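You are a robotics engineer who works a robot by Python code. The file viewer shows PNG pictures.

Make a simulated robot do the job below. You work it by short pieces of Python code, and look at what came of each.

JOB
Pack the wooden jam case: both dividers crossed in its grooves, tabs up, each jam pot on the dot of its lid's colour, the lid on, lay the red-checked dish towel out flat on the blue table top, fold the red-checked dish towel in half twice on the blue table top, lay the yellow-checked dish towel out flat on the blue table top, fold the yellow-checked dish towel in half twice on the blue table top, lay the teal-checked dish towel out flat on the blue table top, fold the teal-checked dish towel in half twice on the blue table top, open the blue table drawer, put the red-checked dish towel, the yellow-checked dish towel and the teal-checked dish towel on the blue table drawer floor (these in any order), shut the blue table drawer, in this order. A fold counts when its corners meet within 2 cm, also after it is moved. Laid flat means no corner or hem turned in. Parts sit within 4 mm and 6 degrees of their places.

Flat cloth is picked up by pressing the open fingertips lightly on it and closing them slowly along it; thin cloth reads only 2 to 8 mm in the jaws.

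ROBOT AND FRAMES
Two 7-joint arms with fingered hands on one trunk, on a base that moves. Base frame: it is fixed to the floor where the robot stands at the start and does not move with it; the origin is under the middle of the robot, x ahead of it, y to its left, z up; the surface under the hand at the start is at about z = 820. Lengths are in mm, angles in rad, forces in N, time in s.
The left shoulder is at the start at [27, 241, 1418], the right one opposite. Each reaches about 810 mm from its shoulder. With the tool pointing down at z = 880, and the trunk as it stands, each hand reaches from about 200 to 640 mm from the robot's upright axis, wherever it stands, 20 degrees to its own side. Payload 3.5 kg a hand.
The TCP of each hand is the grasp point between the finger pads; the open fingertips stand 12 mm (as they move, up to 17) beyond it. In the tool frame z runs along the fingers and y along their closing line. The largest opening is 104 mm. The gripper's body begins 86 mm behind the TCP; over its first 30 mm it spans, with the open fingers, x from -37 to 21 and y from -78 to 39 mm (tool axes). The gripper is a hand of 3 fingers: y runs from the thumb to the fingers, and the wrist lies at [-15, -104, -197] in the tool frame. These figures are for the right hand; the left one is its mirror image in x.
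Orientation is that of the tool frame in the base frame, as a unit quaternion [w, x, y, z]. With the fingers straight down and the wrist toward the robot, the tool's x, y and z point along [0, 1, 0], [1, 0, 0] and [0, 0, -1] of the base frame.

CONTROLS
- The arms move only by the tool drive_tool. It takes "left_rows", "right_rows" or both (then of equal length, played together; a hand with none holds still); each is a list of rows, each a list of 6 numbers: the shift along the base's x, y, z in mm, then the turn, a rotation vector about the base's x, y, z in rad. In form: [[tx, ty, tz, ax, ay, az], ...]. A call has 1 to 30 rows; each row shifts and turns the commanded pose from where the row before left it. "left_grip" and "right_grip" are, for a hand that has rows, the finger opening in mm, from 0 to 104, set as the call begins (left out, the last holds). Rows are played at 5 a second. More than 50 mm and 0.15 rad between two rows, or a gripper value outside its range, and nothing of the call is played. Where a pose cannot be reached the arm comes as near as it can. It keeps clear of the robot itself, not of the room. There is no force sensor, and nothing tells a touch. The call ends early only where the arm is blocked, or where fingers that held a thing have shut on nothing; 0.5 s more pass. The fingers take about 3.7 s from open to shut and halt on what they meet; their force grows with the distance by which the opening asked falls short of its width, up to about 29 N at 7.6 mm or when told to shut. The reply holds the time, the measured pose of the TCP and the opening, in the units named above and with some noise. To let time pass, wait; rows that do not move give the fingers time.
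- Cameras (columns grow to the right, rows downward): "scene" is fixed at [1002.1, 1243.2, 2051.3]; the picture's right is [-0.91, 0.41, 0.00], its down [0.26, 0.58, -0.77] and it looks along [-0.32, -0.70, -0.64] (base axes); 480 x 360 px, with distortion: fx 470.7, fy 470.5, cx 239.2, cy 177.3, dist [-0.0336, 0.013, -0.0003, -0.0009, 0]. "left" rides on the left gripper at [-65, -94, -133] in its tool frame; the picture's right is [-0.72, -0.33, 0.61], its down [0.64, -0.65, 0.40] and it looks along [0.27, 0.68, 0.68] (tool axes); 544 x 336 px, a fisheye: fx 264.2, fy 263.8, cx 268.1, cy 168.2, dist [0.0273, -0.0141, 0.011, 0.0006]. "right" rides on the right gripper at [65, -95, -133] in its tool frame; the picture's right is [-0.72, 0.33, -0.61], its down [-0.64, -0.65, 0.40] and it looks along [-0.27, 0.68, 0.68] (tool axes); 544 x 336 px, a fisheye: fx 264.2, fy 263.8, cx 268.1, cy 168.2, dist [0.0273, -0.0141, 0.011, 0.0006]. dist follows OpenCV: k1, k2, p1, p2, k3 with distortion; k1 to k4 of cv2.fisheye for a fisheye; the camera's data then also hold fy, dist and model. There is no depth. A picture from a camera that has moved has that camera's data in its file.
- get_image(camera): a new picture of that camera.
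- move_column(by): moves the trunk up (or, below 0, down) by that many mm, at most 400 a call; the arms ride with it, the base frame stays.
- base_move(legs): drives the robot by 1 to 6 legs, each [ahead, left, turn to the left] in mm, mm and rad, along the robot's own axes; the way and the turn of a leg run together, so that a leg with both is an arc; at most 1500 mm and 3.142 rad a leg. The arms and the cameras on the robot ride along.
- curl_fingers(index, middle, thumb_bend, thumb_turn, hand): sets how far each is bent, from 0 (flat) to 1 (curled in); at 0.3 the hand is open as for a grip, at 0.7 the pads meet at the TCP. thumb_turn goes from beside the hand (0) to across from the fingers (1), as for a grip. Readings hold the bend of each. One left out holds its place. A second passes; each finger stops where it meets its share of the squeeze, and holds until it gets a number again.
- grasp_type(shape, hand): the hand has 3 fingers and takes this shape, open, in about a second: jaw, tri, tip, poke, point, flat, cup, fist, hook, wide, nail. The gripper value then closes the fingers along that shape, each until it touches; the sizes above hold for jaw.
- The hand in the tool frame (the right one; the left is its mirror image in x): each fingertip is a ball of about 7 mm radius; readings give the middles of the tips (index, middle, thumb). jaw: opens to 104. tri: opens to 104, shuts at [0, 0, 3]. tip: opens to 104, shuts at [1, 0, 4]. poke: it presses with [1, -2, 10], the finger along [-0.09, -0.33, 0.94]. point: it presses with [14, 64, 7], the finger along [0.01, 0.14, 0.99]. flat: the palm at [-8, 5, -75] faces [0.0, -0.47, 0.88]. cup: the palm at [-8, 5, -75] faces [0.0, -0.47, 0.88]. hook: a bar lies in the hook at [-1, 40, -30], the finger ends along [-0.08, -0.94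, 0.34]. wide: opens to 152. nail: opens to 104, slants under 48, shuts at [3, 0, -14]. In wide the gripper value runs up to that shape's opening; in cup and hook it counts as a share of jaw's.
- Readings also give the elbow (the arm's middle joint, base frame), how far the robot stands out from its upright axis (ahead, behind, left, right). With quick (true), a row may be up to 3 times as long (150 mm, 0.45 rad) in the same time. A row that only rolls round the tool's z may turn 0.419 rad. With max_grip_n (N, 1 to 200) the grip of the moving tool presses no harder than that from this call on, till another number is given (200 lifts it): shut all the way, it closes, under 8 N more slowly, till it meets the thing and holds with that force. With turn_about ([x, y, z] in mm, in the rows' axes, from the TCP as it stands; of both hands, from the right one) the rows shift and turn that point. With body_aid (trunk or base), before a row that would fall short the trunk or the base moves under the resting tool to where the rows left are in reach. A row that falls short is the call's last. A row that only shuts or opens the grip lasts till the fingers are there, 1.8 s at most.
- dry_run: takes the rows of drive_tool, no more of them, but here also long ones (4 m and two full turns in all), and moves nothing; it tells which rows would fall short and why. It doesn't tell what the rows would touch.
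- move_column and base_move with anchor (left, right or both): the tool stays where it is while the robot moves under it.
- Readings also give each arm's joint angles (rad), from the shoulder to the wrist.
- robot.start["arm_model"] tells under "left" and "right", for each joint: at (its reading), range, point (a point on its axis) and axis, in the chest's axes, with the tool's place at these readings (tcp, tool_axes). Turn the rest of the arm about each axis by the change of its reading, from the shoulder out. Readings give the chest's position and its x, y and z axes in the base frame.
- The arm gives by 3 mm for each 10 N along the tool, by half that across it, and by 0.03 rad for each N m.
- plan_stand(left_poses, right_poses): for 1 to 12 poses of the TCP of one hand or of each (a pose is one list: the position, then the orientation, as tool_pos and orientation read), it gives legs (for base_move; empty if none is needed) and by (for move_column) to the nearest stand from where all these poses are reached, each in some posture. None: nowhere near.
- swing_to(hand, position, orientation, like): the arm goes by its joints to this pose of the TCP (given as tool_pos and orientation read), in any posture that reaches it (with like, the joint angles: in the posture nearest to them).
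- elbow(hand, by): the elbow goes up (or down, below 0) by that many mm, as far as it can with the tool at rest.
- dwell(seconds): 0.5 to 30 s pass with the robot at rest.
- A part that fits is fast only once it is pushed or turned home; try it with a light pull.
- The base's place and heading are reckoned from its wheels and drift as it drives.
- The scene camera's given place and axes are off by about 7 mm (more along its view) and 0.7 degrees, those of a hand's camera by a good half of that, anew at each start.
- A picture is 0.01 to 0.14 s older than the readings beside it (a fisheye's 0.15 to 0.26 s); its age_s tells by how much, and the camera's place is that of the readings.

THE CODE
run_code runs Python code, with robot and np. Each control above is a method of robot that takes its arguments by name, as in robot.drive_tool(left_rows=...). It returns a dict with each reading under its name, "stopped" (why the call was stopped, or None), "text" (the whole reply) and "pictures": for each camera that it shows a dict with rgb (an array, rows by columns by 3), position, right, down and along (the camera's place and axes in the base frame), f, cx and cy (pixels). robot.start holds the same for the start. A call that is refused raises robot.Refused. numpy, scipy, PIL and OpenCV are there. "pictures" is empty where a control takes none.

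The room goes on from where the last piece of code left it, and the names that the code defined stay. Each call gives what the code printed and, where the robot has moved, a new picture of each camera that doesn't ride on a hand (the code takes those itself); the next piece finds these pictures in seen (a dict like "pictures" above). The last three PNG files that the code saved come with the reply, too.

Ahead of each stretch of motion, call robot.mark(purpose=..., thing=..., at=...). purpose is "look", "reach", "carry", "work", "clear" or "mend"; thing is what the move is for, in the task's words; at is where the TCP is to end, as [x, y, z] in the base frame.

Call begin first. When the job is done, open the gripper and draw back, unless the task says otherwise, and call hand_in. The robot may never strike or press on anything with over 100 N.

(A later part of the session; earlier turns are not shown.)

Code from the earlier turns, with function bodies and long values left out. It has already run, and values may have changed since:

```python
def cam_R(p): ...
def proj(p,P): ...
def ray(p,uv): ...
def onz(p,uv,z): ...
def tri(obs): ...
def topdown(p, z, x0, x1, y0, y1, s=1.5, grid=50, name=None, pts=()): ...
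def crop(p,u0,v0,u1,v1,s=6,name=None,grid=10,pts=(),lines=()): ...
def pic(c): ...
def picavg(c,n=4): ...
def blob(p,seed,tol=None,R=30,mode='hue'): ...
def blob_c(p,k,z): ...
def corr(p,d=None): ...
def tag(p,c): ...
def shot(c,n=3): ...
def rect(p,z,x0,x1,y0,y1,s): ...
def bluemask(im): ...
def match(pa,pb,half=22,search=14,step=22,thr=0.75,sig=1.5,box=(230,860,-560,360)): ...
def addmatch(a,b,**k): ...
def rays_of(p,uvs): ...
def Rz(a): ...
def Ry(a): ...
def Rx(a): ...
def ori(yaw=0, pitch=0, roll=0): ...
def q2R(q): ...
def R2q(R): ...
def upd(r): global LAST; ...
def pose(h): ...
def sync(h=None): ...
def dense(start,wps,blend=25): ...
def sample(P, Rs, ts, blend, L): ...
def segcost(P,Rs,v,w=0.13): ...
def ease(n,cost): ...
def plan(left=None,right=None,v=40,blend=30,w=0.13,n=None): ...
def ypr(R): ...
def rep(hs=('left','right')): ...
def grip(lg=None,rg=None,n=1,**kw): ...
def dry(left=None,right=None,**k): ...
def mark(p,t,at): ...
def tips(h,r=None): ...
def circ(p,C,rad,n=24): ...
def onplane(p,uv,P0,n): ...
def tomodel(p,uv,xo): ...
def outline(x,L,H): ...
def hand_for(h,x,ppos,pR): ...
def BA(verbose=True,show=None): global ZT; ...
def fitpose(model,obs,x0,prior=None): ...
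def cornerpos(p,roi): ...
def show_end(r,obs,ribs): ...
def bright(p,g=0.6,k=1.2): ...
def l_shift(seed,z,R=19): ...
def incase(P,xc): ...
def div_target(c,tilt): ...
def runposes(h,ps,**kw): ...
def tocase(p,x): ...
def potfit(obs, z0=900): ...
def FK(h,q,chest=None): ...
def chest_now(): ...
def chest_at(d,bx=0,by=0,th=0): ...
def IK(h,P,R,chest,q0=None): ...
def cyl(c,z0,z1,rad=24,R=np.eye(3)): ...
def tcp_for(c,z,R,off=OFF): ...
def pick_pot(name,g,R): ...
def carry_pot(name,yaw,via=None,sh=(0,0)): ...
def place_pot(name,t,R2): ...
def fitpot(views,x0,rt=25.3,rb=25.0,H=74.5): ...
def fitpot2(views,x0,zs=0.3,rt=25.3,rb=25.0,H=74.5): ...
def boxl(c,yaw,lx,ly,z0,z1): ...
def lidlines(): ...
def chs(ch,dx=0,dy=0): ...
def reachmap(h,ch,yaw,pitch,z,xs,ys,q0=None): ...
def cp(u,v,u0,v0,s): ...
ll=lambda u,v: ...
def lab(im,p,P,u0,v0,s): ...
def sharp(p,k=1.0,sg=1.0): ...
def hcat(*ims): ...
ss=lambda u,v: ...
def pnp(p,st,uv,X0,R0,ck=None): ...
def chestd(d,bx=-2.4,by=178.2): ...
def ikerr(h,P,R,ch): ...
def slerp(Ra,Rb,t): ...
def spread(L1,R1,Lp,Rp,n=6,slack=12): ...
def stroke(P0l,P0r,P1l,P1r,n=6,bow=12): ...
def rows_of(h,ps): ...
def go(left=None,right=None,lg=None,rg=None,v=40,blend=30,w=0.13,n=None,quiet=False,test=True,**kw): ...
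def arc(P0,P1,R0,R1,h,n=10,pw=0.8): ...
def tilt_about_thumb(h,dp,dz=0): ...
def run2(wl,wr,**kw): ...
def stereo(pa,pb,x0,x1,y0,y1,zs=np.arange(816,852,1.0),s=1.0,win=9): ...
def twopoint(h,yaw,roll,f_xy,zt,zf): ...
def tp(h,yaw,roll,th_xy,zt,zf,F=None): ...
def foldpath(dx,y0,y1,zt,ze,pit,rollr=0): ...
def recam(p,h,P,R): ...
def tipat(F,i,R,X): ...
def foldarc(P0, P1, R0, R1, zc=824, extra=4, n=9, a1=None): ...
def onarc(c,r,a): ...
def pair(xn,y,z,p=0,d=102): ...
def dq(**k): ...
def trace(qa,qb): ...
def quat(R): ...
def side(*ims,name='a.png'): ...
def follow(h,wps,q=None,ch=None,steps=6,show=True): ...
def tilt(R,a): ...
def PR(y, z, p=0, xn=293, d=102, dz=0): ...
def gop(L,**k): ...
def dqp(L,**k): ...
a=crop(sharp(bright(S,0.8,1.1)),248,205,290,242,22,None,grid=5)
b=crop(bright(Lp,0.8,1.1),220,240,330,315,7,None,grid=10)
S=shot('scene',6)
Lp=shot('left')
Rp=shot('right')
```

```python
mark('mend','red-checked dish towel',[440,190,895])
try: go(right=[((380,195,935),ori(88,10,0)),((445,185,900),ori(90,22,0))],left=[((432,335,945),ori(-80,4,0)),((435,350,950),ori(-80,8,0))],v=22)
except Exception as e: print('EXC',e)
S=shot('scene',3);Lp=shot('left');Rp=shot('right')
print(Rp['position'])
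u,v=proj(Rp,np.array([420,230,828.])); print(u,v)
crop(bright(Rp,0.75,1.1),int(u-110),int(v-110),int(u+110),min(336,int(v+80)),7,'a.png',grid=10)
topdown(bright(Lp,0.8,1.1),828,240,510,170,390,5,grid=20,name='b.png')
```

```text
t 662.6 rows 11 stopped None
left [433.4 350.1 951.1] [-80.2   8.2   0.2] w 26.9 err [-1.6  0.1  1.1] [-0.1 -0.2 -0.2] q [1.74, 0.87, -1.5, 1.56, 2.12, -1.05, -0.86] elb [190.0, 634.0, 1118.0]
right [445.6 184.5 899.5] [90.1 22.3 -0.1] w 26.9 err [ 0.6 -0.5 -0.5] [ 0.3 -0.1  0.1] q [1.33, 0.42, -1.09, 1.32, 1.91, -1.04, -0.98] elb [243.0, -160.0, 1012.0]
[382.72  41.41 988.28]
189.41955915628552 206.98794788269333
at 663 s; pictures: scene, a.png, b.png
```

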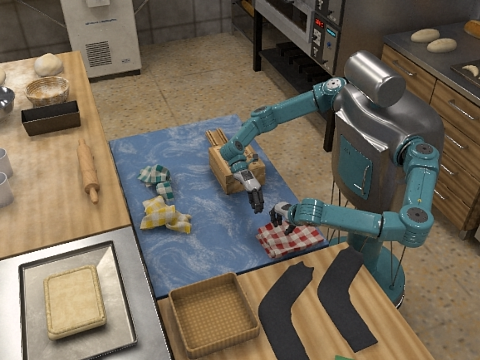

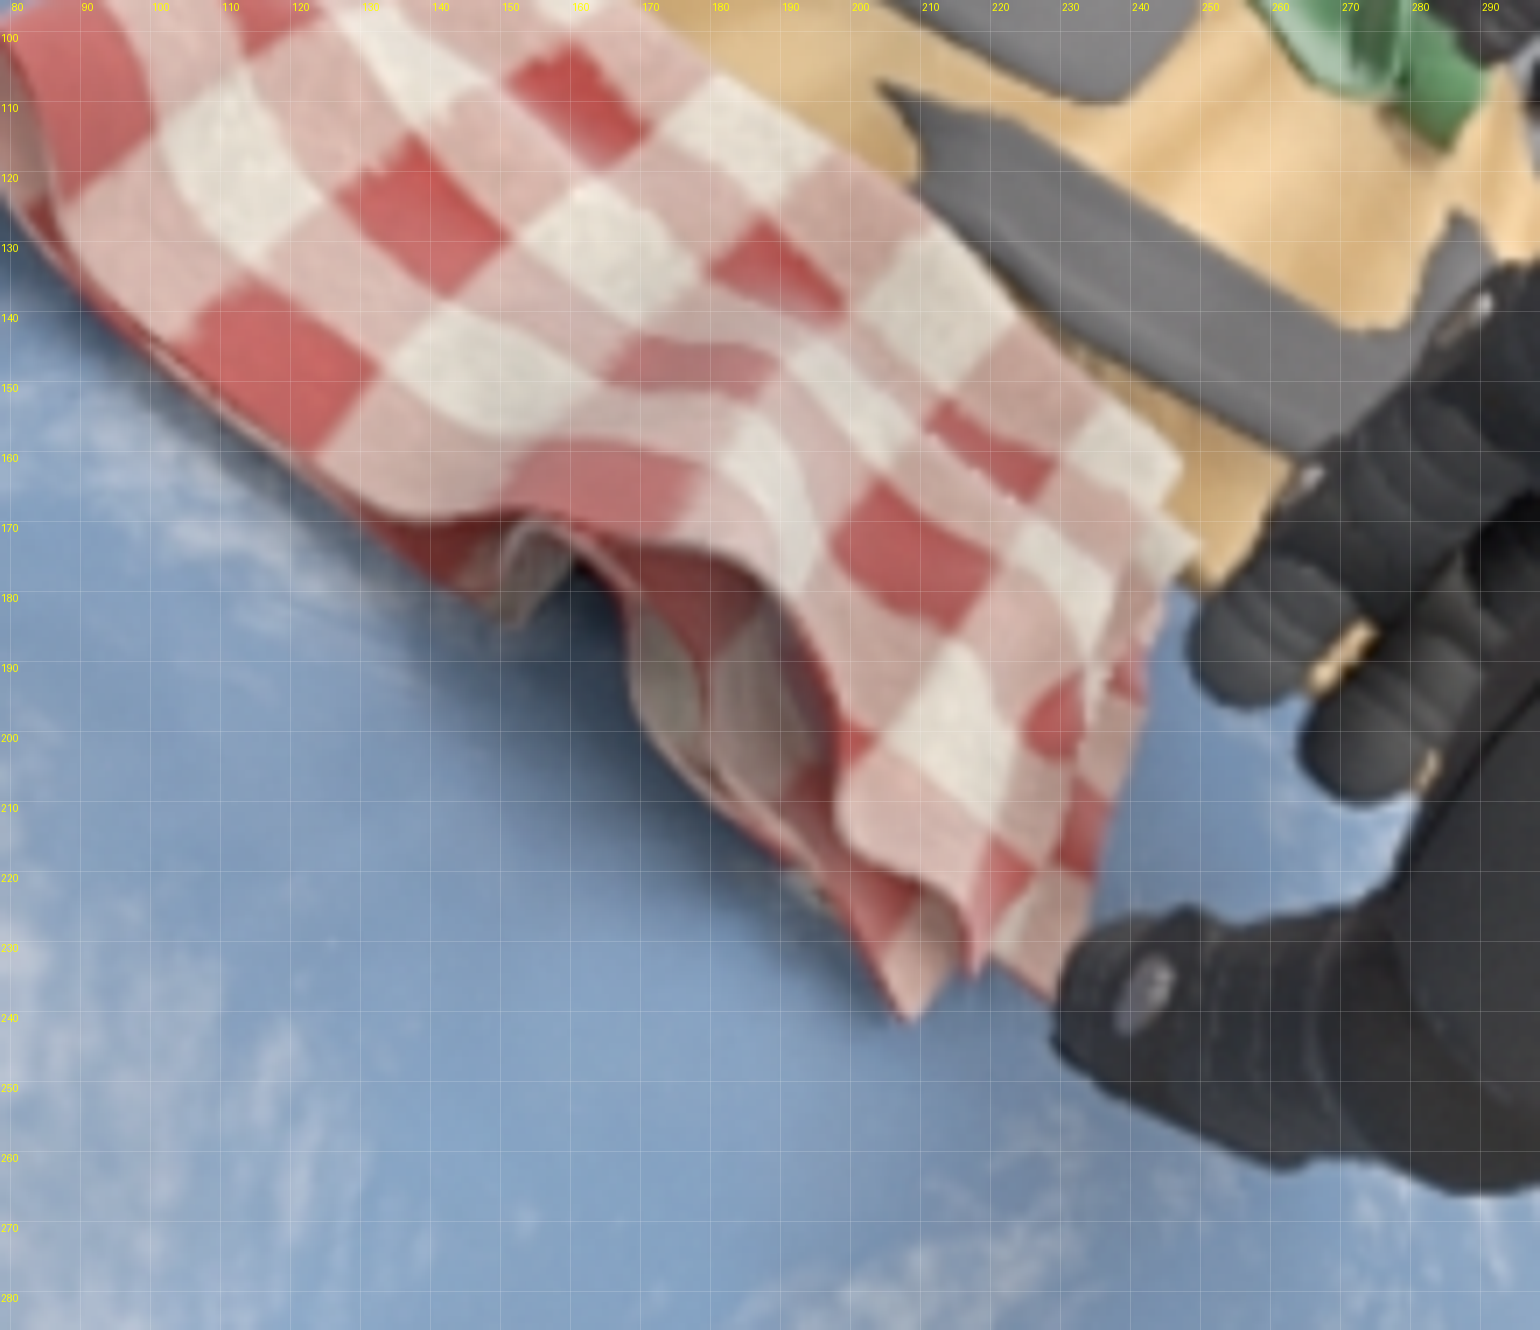

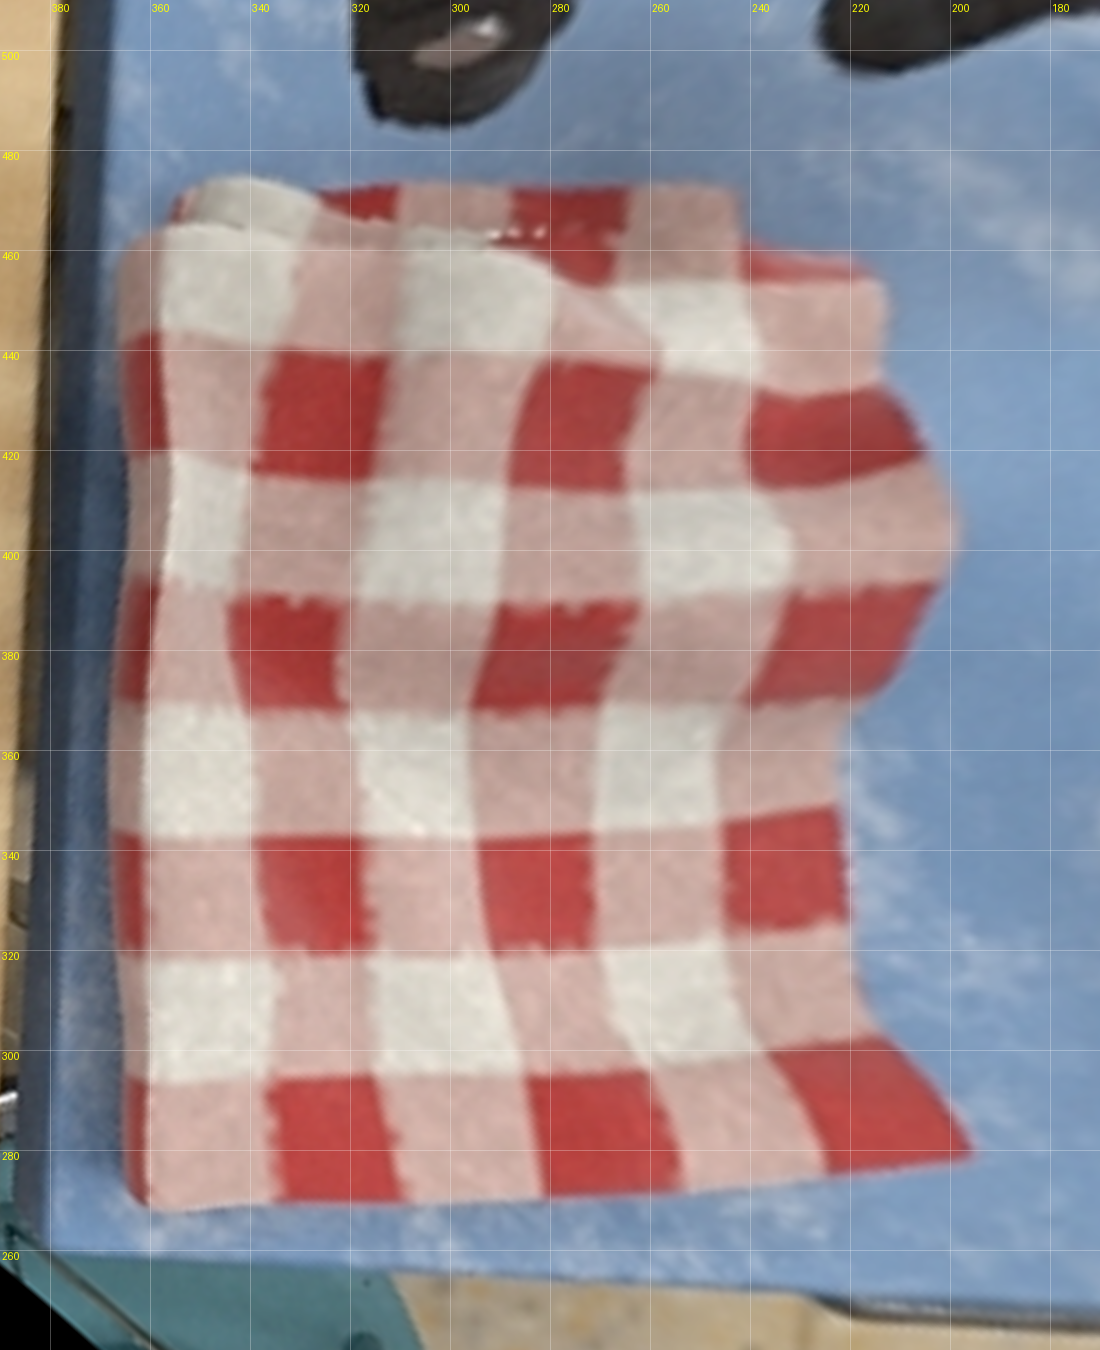

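```python
def inv_td(p,x,y,z=828): return proj(p,np.array([x,y,z],float))
print('L3',tri([(Rp,(217.7,235.3)),(Lp,inv_td(Lp,458,218))]))
print('L3 red/pink',tri([(Rp,(226.5,219.5)),(Lp,inv_td(Lp,463,243))]))
print('L4',tri([(Rp,(230,240)),(Lp,inv_td(Lp,473,242))]))
print('L4 red/pink',tri([(Rp,(234.5,221)),(Lp,inv_td(Lp,472.5,264))]))
print('L2',[onz(Rp,(208.5,242),z).round() for z in (820,824,828)])
print('L1?',[onz(Rp,(220,232),z).round() for z in (820,824,828)])
print('ruck top',tri([(Rp,(175,173)),(Lp,inv_td(Lp,394,203))]))
print('ruck top2',tri([(Rp,(190,181)),(Lp,inv_td(Lp,418,205))]))
print('valley',tri([(Rp,(198,204)),(Lp,inv_td(Lp,433,213))]))
print('inner ruck',[onz(Rp,(155,170),z).round() for z in (828,835,842)],[onz(Rp,(152,185),z).round() for z in (820,824)],[onz(Rp,(168,196),z).round() for z in (820,824)])
print('spine top',tri([(Rp,(247.5,162)),(Lp,inv_td(Lp,465,356))]))
u,v=proj(Rp,np.array([450,228,824.])); 
crop(sharp(bright(Rp,0.7,1.2)),int(u-45),int(v-40),int(u+35),int(v+25),18,'a.png',grid=5)
```

```text
L3 (array([456.4, 220.4, 830.3]), [[0.6, 0.2], [0.4, -0.1]])
L3 red/pink (array([460.1, 246.5, 831.7]), [[1.1, 0.4], [0.9, -0.3]])
L4 (array([475.5, 236.4, 821.1]), [[0.7, 0.2], [0.6, -0.1]])
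L4 red/pink (array([472.9, 262. , 824.9]), [[0.9, 0.3], [0.8, -0.2]])
L2 [array([454., 216., 820.]), array([452., 212., 824.]), array([450., 208., 828.])]
L1? [array([462., 238., 820.]), array([460., 233., 824.]), array([458., 229., 828.])]
ruck top (array([389.9, 226.1, 850.7]), [[0.6, 0.4], [0.5, -0.3]])
ruck top2 (array([407.7, 230.2, 852.4]), [[4.0, 2.2], [3.0, -1.6]])
valley (array([425.7, 226.5, 841. ]), [[3.0, 1.4], [2.3, -1.0]])
inner ruck [array([374., 239., 828.]), array([374., 231., 835.]), array([374., 222., 842.])] [array([380., 230., 820.]), array([380., 225., 824.])] [array([398., 232., 820.]), array([398., 228., 824.])]
spine top (array([457.8, 361.5, 842.1]), [[0.5, 0.2], [0.8, -0.2]])
at 663 s; pictures: a.png
```

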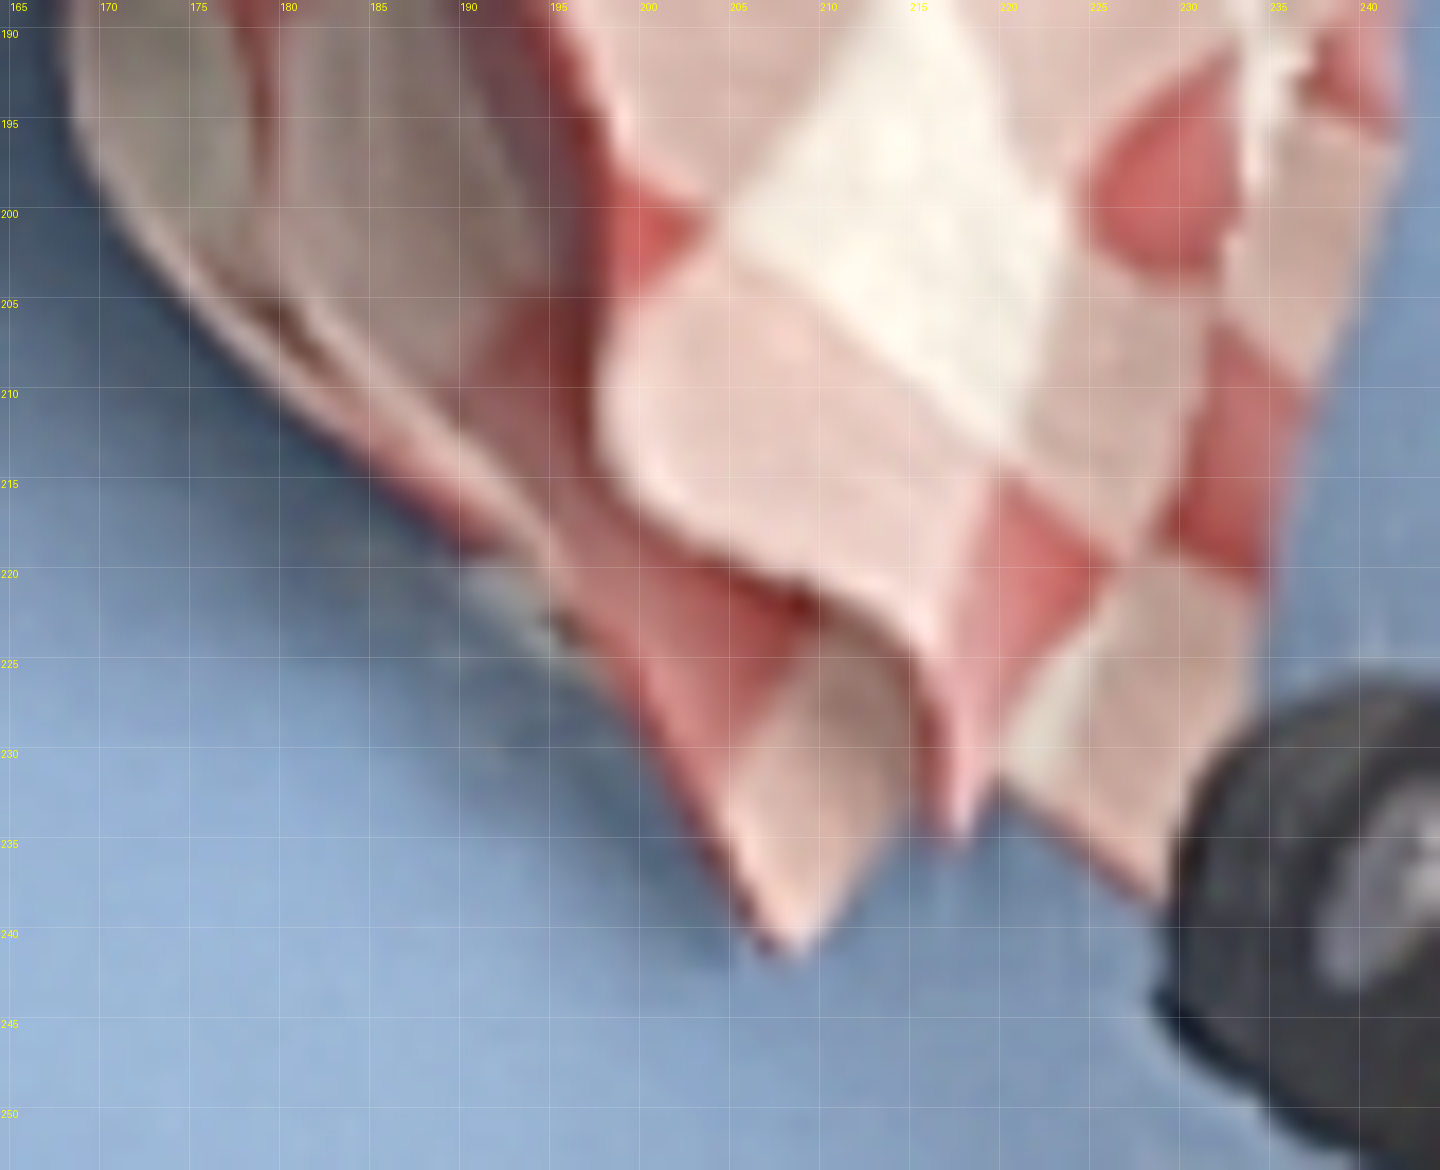

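```python
mark('mend','red-checked dish towel',[469,320,832])
r=upd(robot.grasp_type(shape='poke',hand='left')); print(r['left_shape'],r['left_gripper_width'])
P,R=pose('left'); print((tips('left')-P)@R)
RLh=ori(-90,18,0); RR=ori(90,-2,0)
try: go(left=[((465,325,915),RLh),((469,320,862),RLh)],right=[((441,188,880),ori(90,8,0)),((438,190,845),RR)],rg=0,v=20,max_grip_n=10)
except Exception as e: print('EXC',e)
print(tips('left'),tips('right'))
S=shot('scene',3);Lp=shot('left');Rp=shot('right')
topdown(bright(Lp,0.8,1.1),823,380,510,170,390,6,grid=10,name='a.png')
crop(bright(Rp,0.75,1.1),100,80,400,336,4,'b.png',grid=10)
```

```text
poke 0.0
[[ -1.9   4.8   4.2]
 [  8.9  -2.2 -44.1]
 [-12.    2.1 -38.8]]
t 666.1 rows 7 stopped None
left [467.5 319.7 863.4] [-90.4  17.8   0.1] w 0.0 err [-1.5 -0.3  1.4] [ 0.2 -0.1 -0.3] q [1.49, 0.65, -1.41, 1.13, 2.31, -1.13, -1.38] elb [224.0, 580.0, 1054.0]
right [438.3 189.5 845.1] [90.  -1.8 -0.2] w 0.0 err [ 0.3 -0.5  0.1] [ 0.2 -0.2  0. ] q [1.47, 0.28, -1.33, 1.25, 1.63, -1.14, -0.71] elb [265.0, -116.0, 1040.0]
[[465.7  319.87 860.62]
 [476.07 337.63 906.89]
 [461.25 334.67 901.98]] [[432.52 193.14 839.96]
 [449.52 191.87 841.17]
 [438.11 182.61 842.32]]
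at 666 s; pictures: scene, a.png, b.png
```

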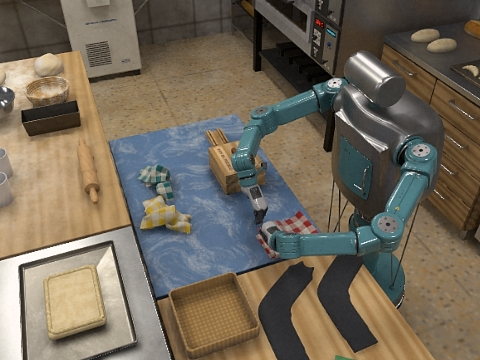

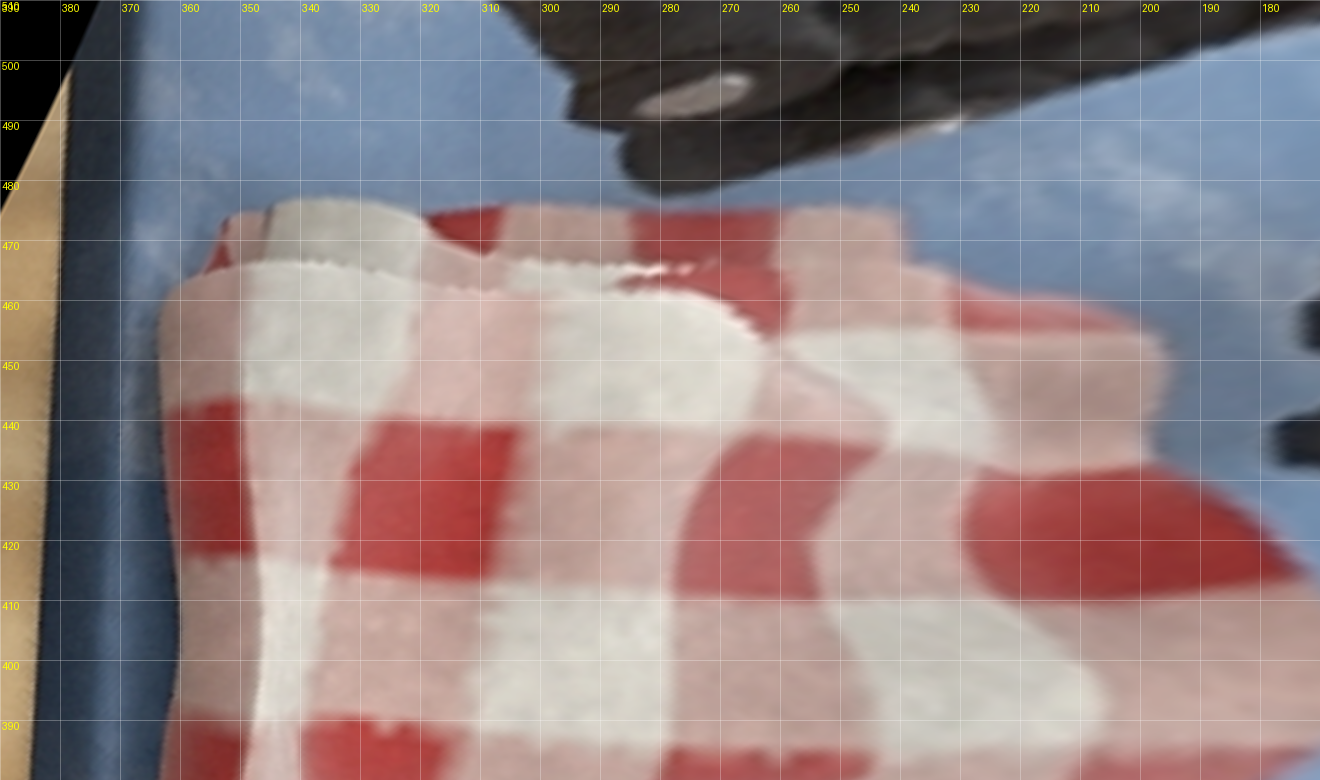

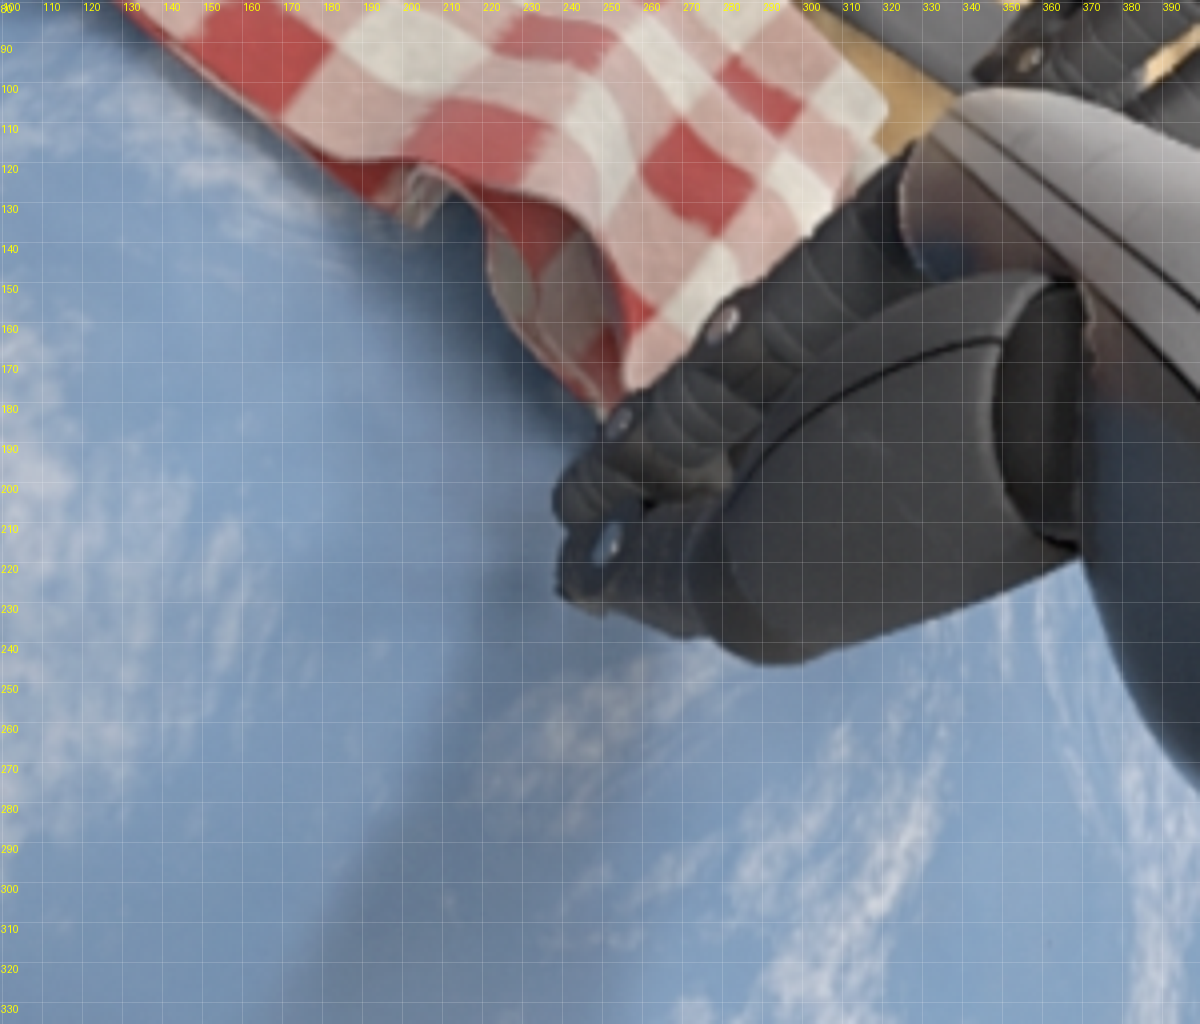

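```python
try:
    go(left=[((474,301,845),RLh),((474,300,829),RLh)],right=[((435,196,836),RR),((435,199,830.8),RR)],v=9,quiet=True); rep(); print(tips('left')[0],tips('right'))
    go(right=[((437,229,830.8),RR)],v=5)
except Exception as e: print('EXC',e)
S=shot('scene',3);Lp=shot('left');Rp=shot('right')
topdown(bright(Lp,0.8,1.1),828,250,510,170,390,5,grid=10,name='a.png')
crop(bright(Rp,0.75,1.1),40,20,400,336,4,'b.png',grid=10)
```

```text
left [472.2 299.9 830.6] [-90.4  17.8   0.1] w 0.0 err [-1.8 -0.1  1.6] [ 0.2 -0.1 -0.3] q [1.43, 0.56, -1.4, 1.04, 2.29, -1.1, -1.43] elb [231.0, 558.1, 1037.0]
right [435.6 198.3 831.5] [90.  -1.7 -0.2] w 0.0 err [ 0.6 -0.7  0.7] [ 0.3 -0.2  0. ] q [1.46, 0.26, -1.36, 1.23, 1.63, -1.09, -0.72] elb [265.0, -110.0, 1037.0]
[470.4  300.07 827.82] [[429.71 196.99 827.81]
 [446.71 198.4  828.24]
 [436.81 191.11 828.72]]
t 670.4 rows 8 stopped None
right [437.3 228.4 831.4] [90.  -1.8 -0.2] w 0.0 err [ 0.3 -0.6  0.6] [ 0.2 -0.2  0. ] q [1.47, 0.16, -1.36, 1.14, 1.62, -1.09, -0.71] elb [268.0, -81.0, 1038.0]
at 672 s; pictures: scene, a.png, b.png
```

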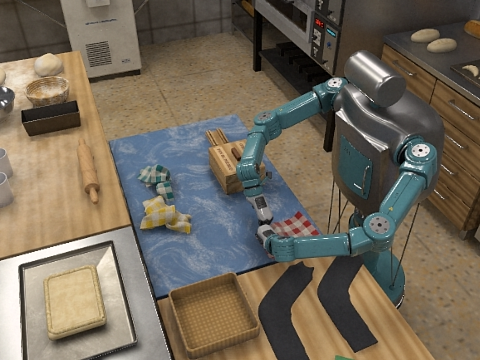

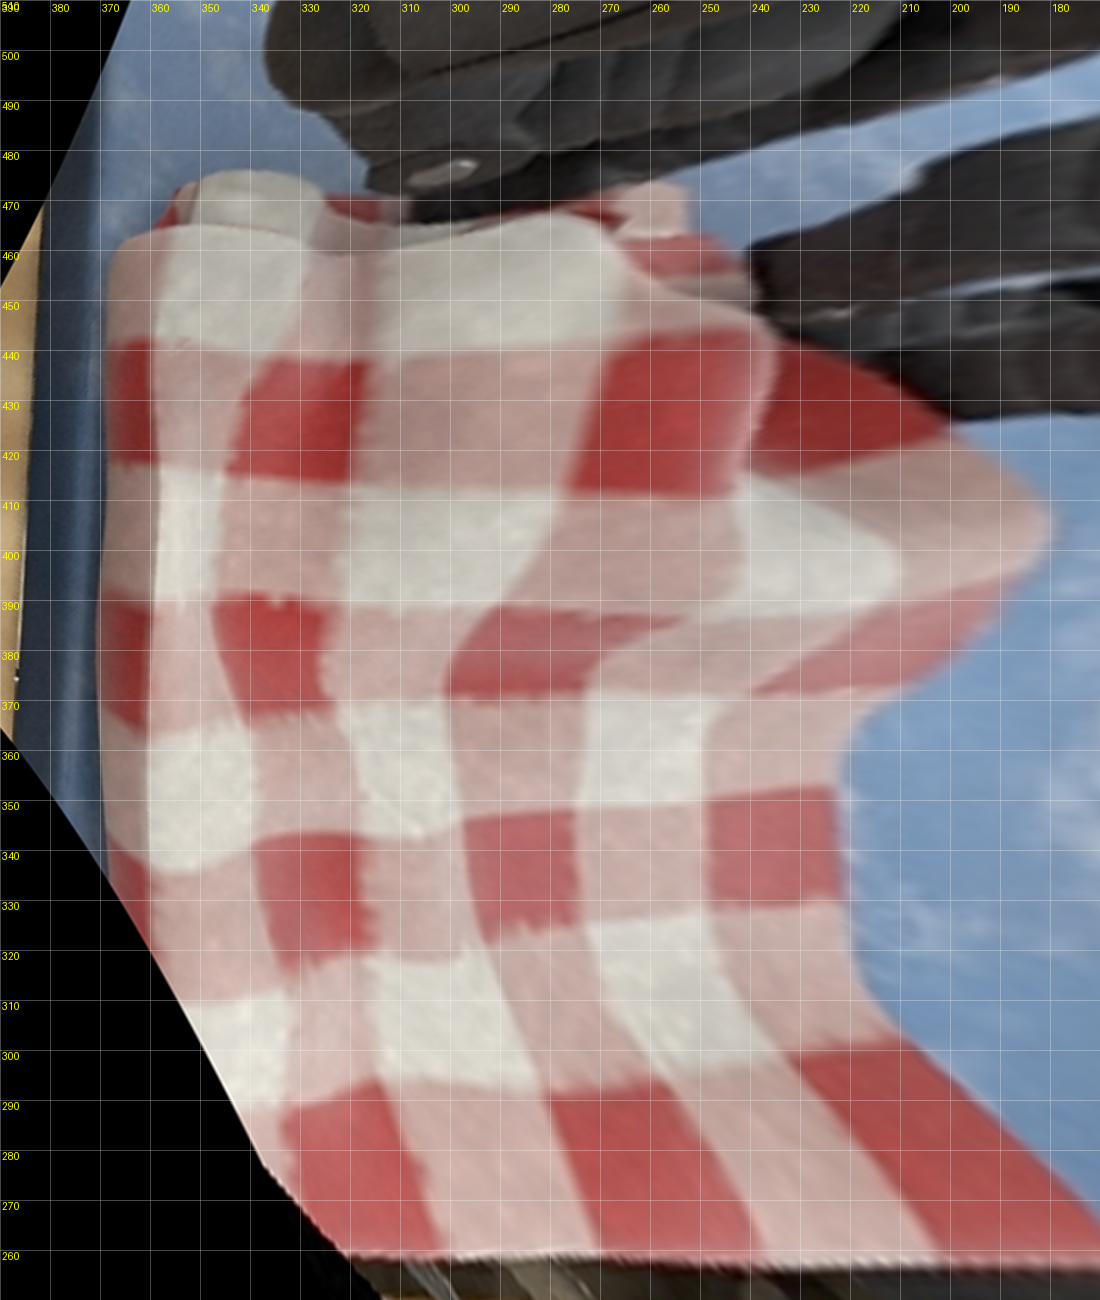

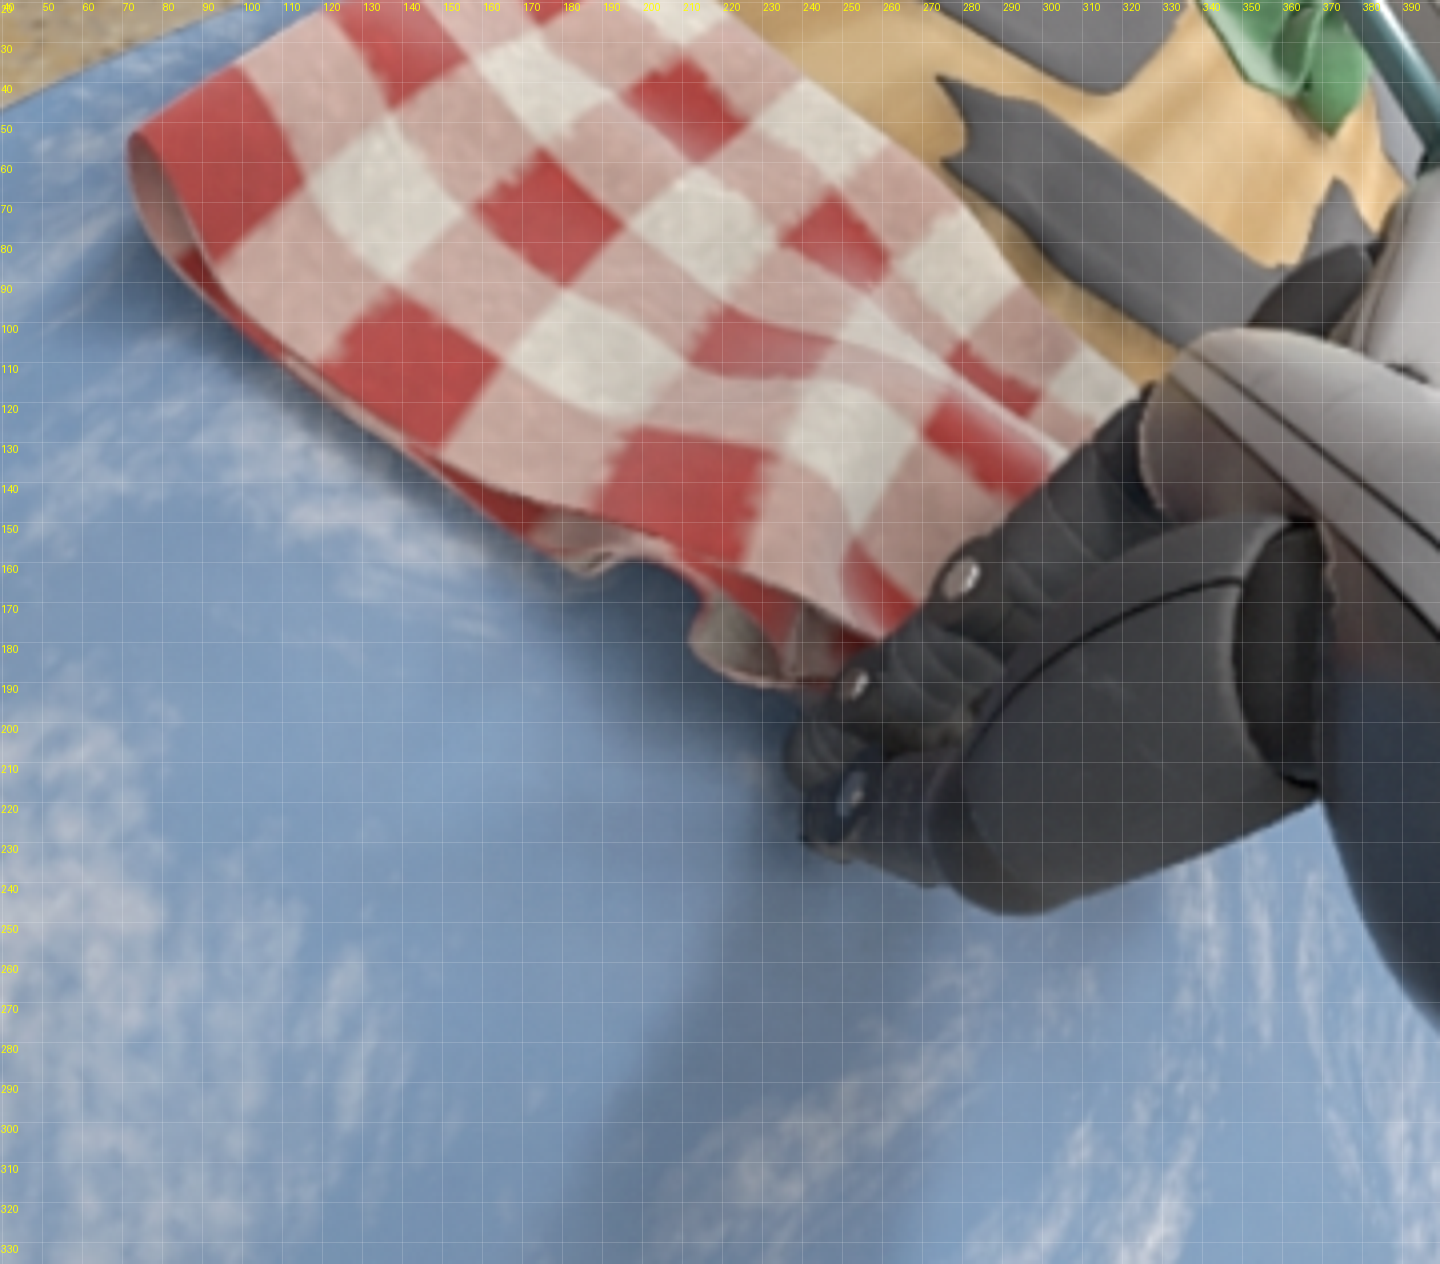

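```python
try:
    go(right=[((437,212,836),RR),((445,185,900),ori(90,22,0))],v=14)
except Exception as e: print('EXC',e)
S=shot('scene',3);Lp=shot('left');Rp=shot('right')
topdown(bright(Lp,0.8,1.1),828,360,510,170,390,6,grid=10,name='b.png')
u,v=proj(Rp,np.array([420,230,828.]))
crop(bright(Rp,0.75,1.1),int(u-70),int(v-70),int(u+70),min(336,int(v+50)),11,'a.png',grid=10)
```

```text
t 676.3 rows 8 stopped None
right [445.3 184.6 899.8] [89.9 22.1 -0.1] w 0.0 err [ 0.3 -0.4 -0.2] [ 0.1 -0.1 -0.1] q [1.33, 0.42, -1.1, 1.32, 1.91, -1.03, -0.97] elb [243.0, -161.0, 1013.0]
at 676 s; pictures: scene, b.png, a.png
```

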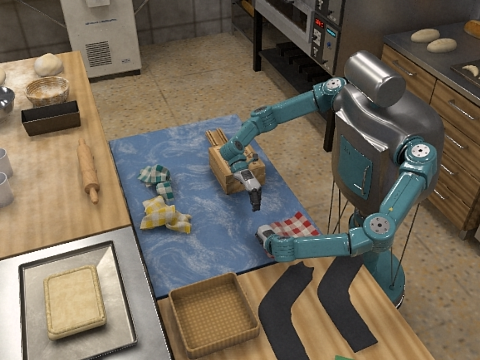

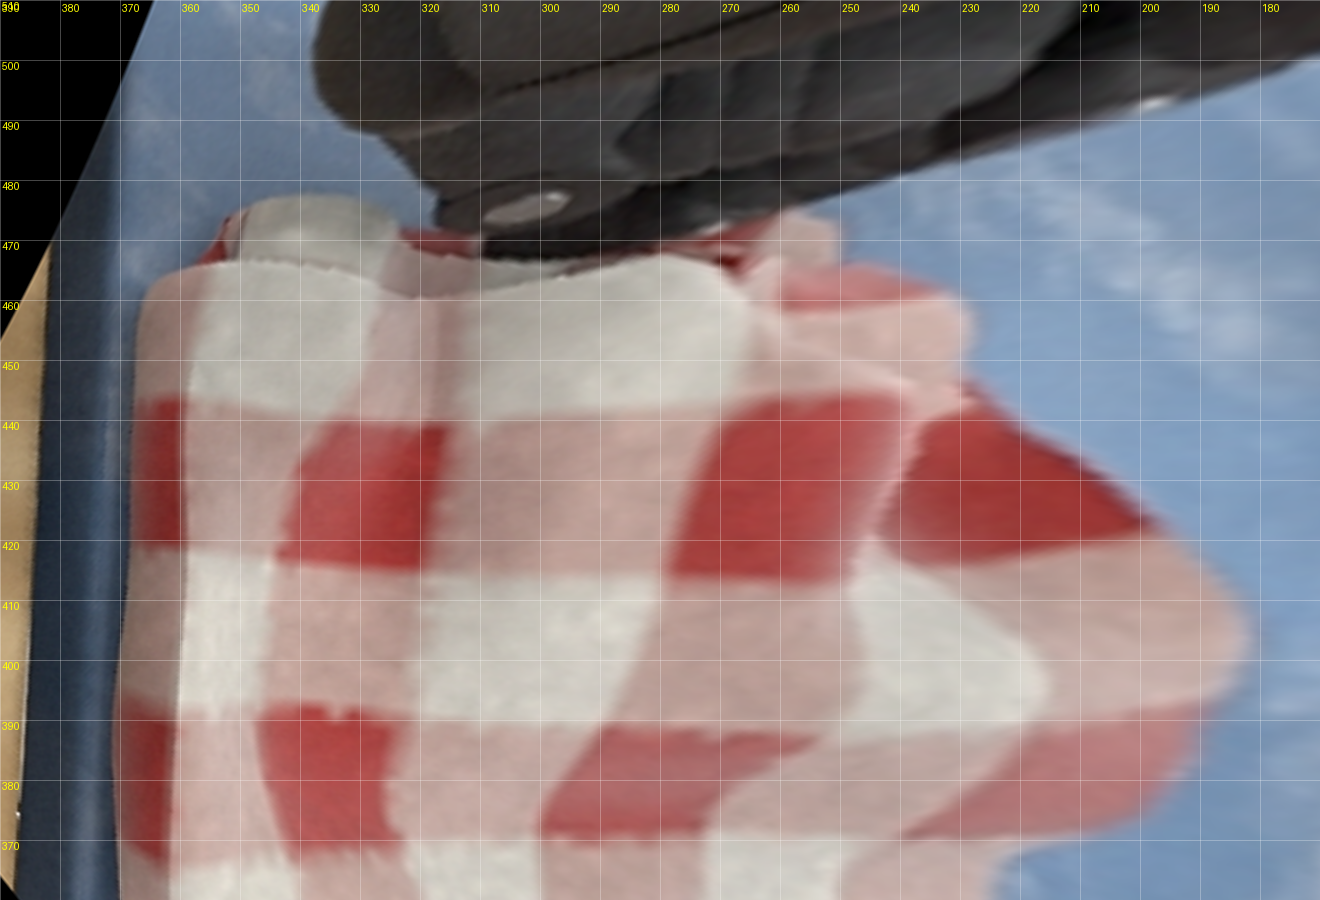

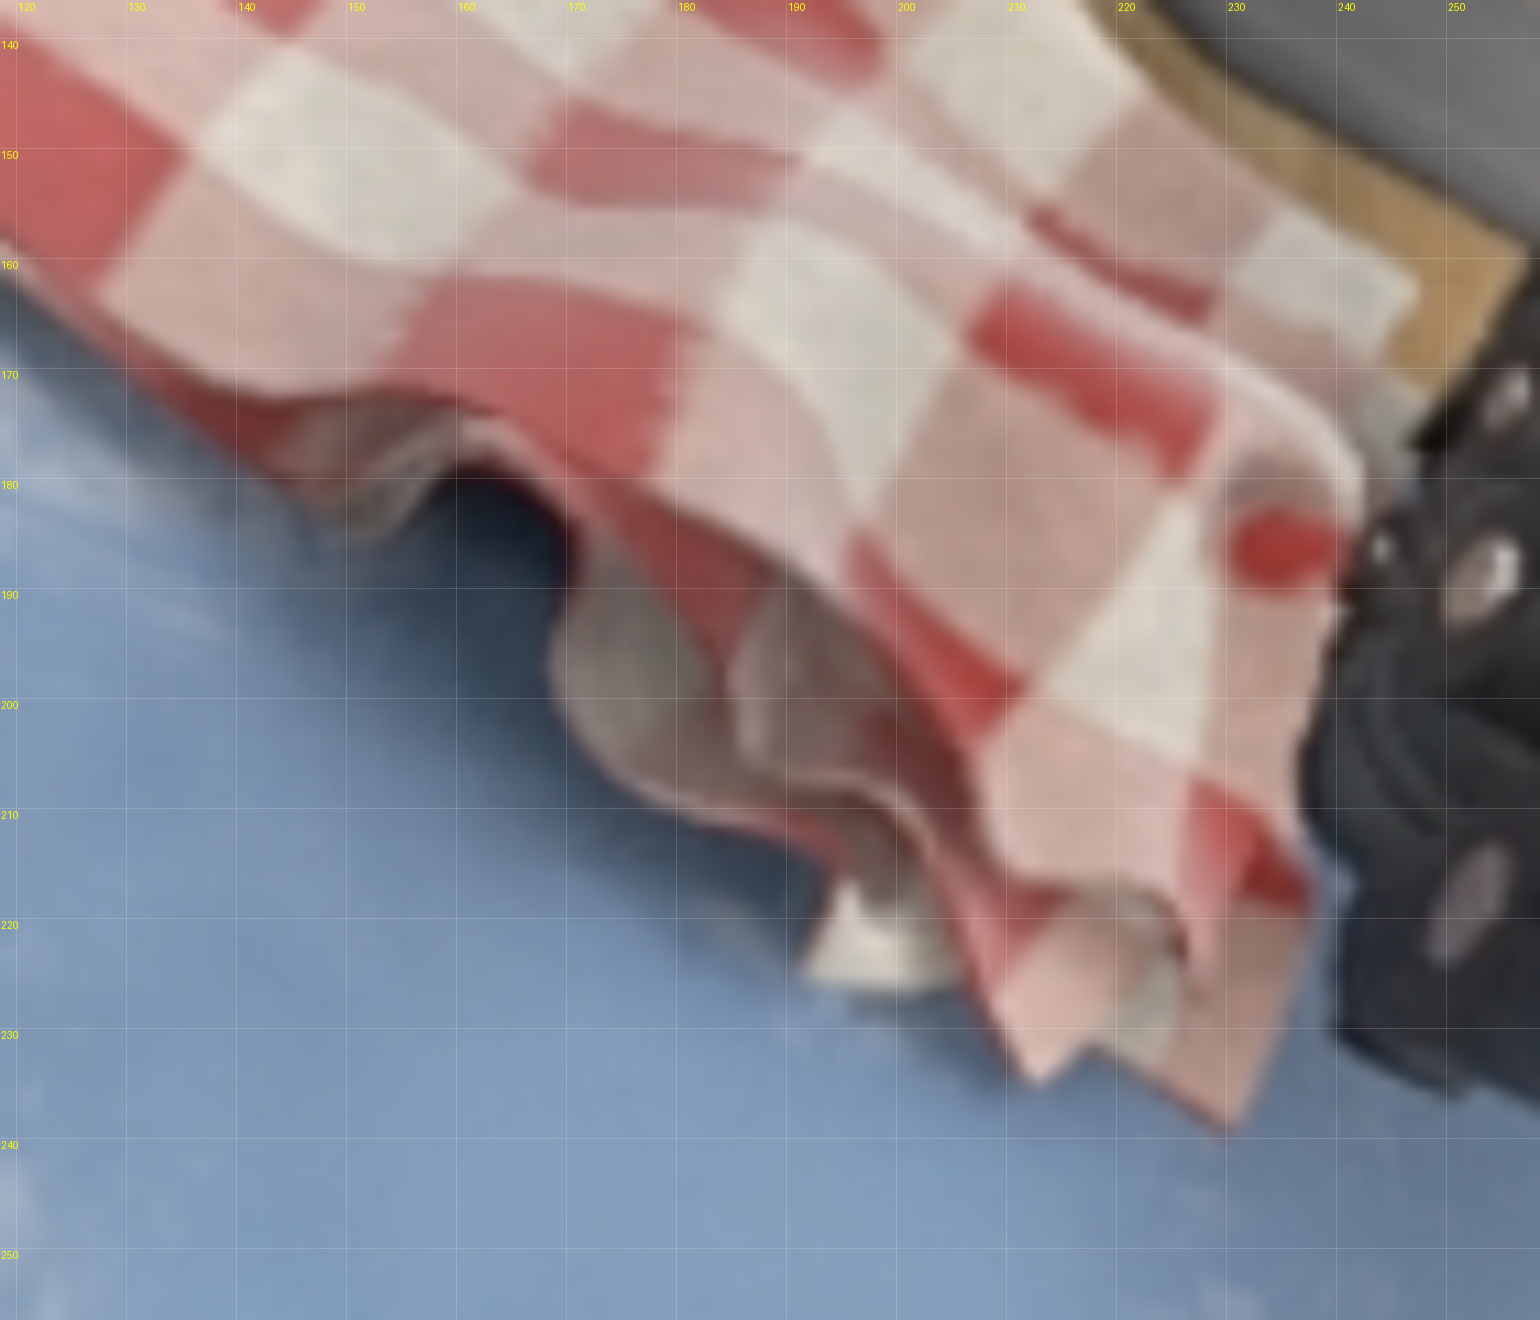

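```python
mark('look','red-checked dish towel',[478,200,856])
try: go(right=[((478,200,856),ori(92,29,0))],v=14)
except Exception as e: print('EXC',e)
Rp0=Rp
Rp=shot('right',6)
u,v=proj(Rp,np.array([435,230,828.])); print(u,v,Rp['position'])
crop(sharp(bright(Rp,0.65,1.15)),int(u-75),int(v-60),int(u+65),min(336,int(v+55)),11,'a.png',grid=10)
```

```text
t 678.0 rows 6 stopped None
right [478.2 199.8 856.3] [92.  29.2 -0.1] w 0.0 err [ 0.2 -0.2  0.3] [ 0.2 -0.   0. ] q [1.27, 0.24, -1.0, 0.92, 2.02, -1.13, -1.34] elb [248.0, -108.0, 991.0]
193.7212274042506 180.06051857963382 [420.46  45.24 927.55]
at 678 s; pictures: scene, a.png
```

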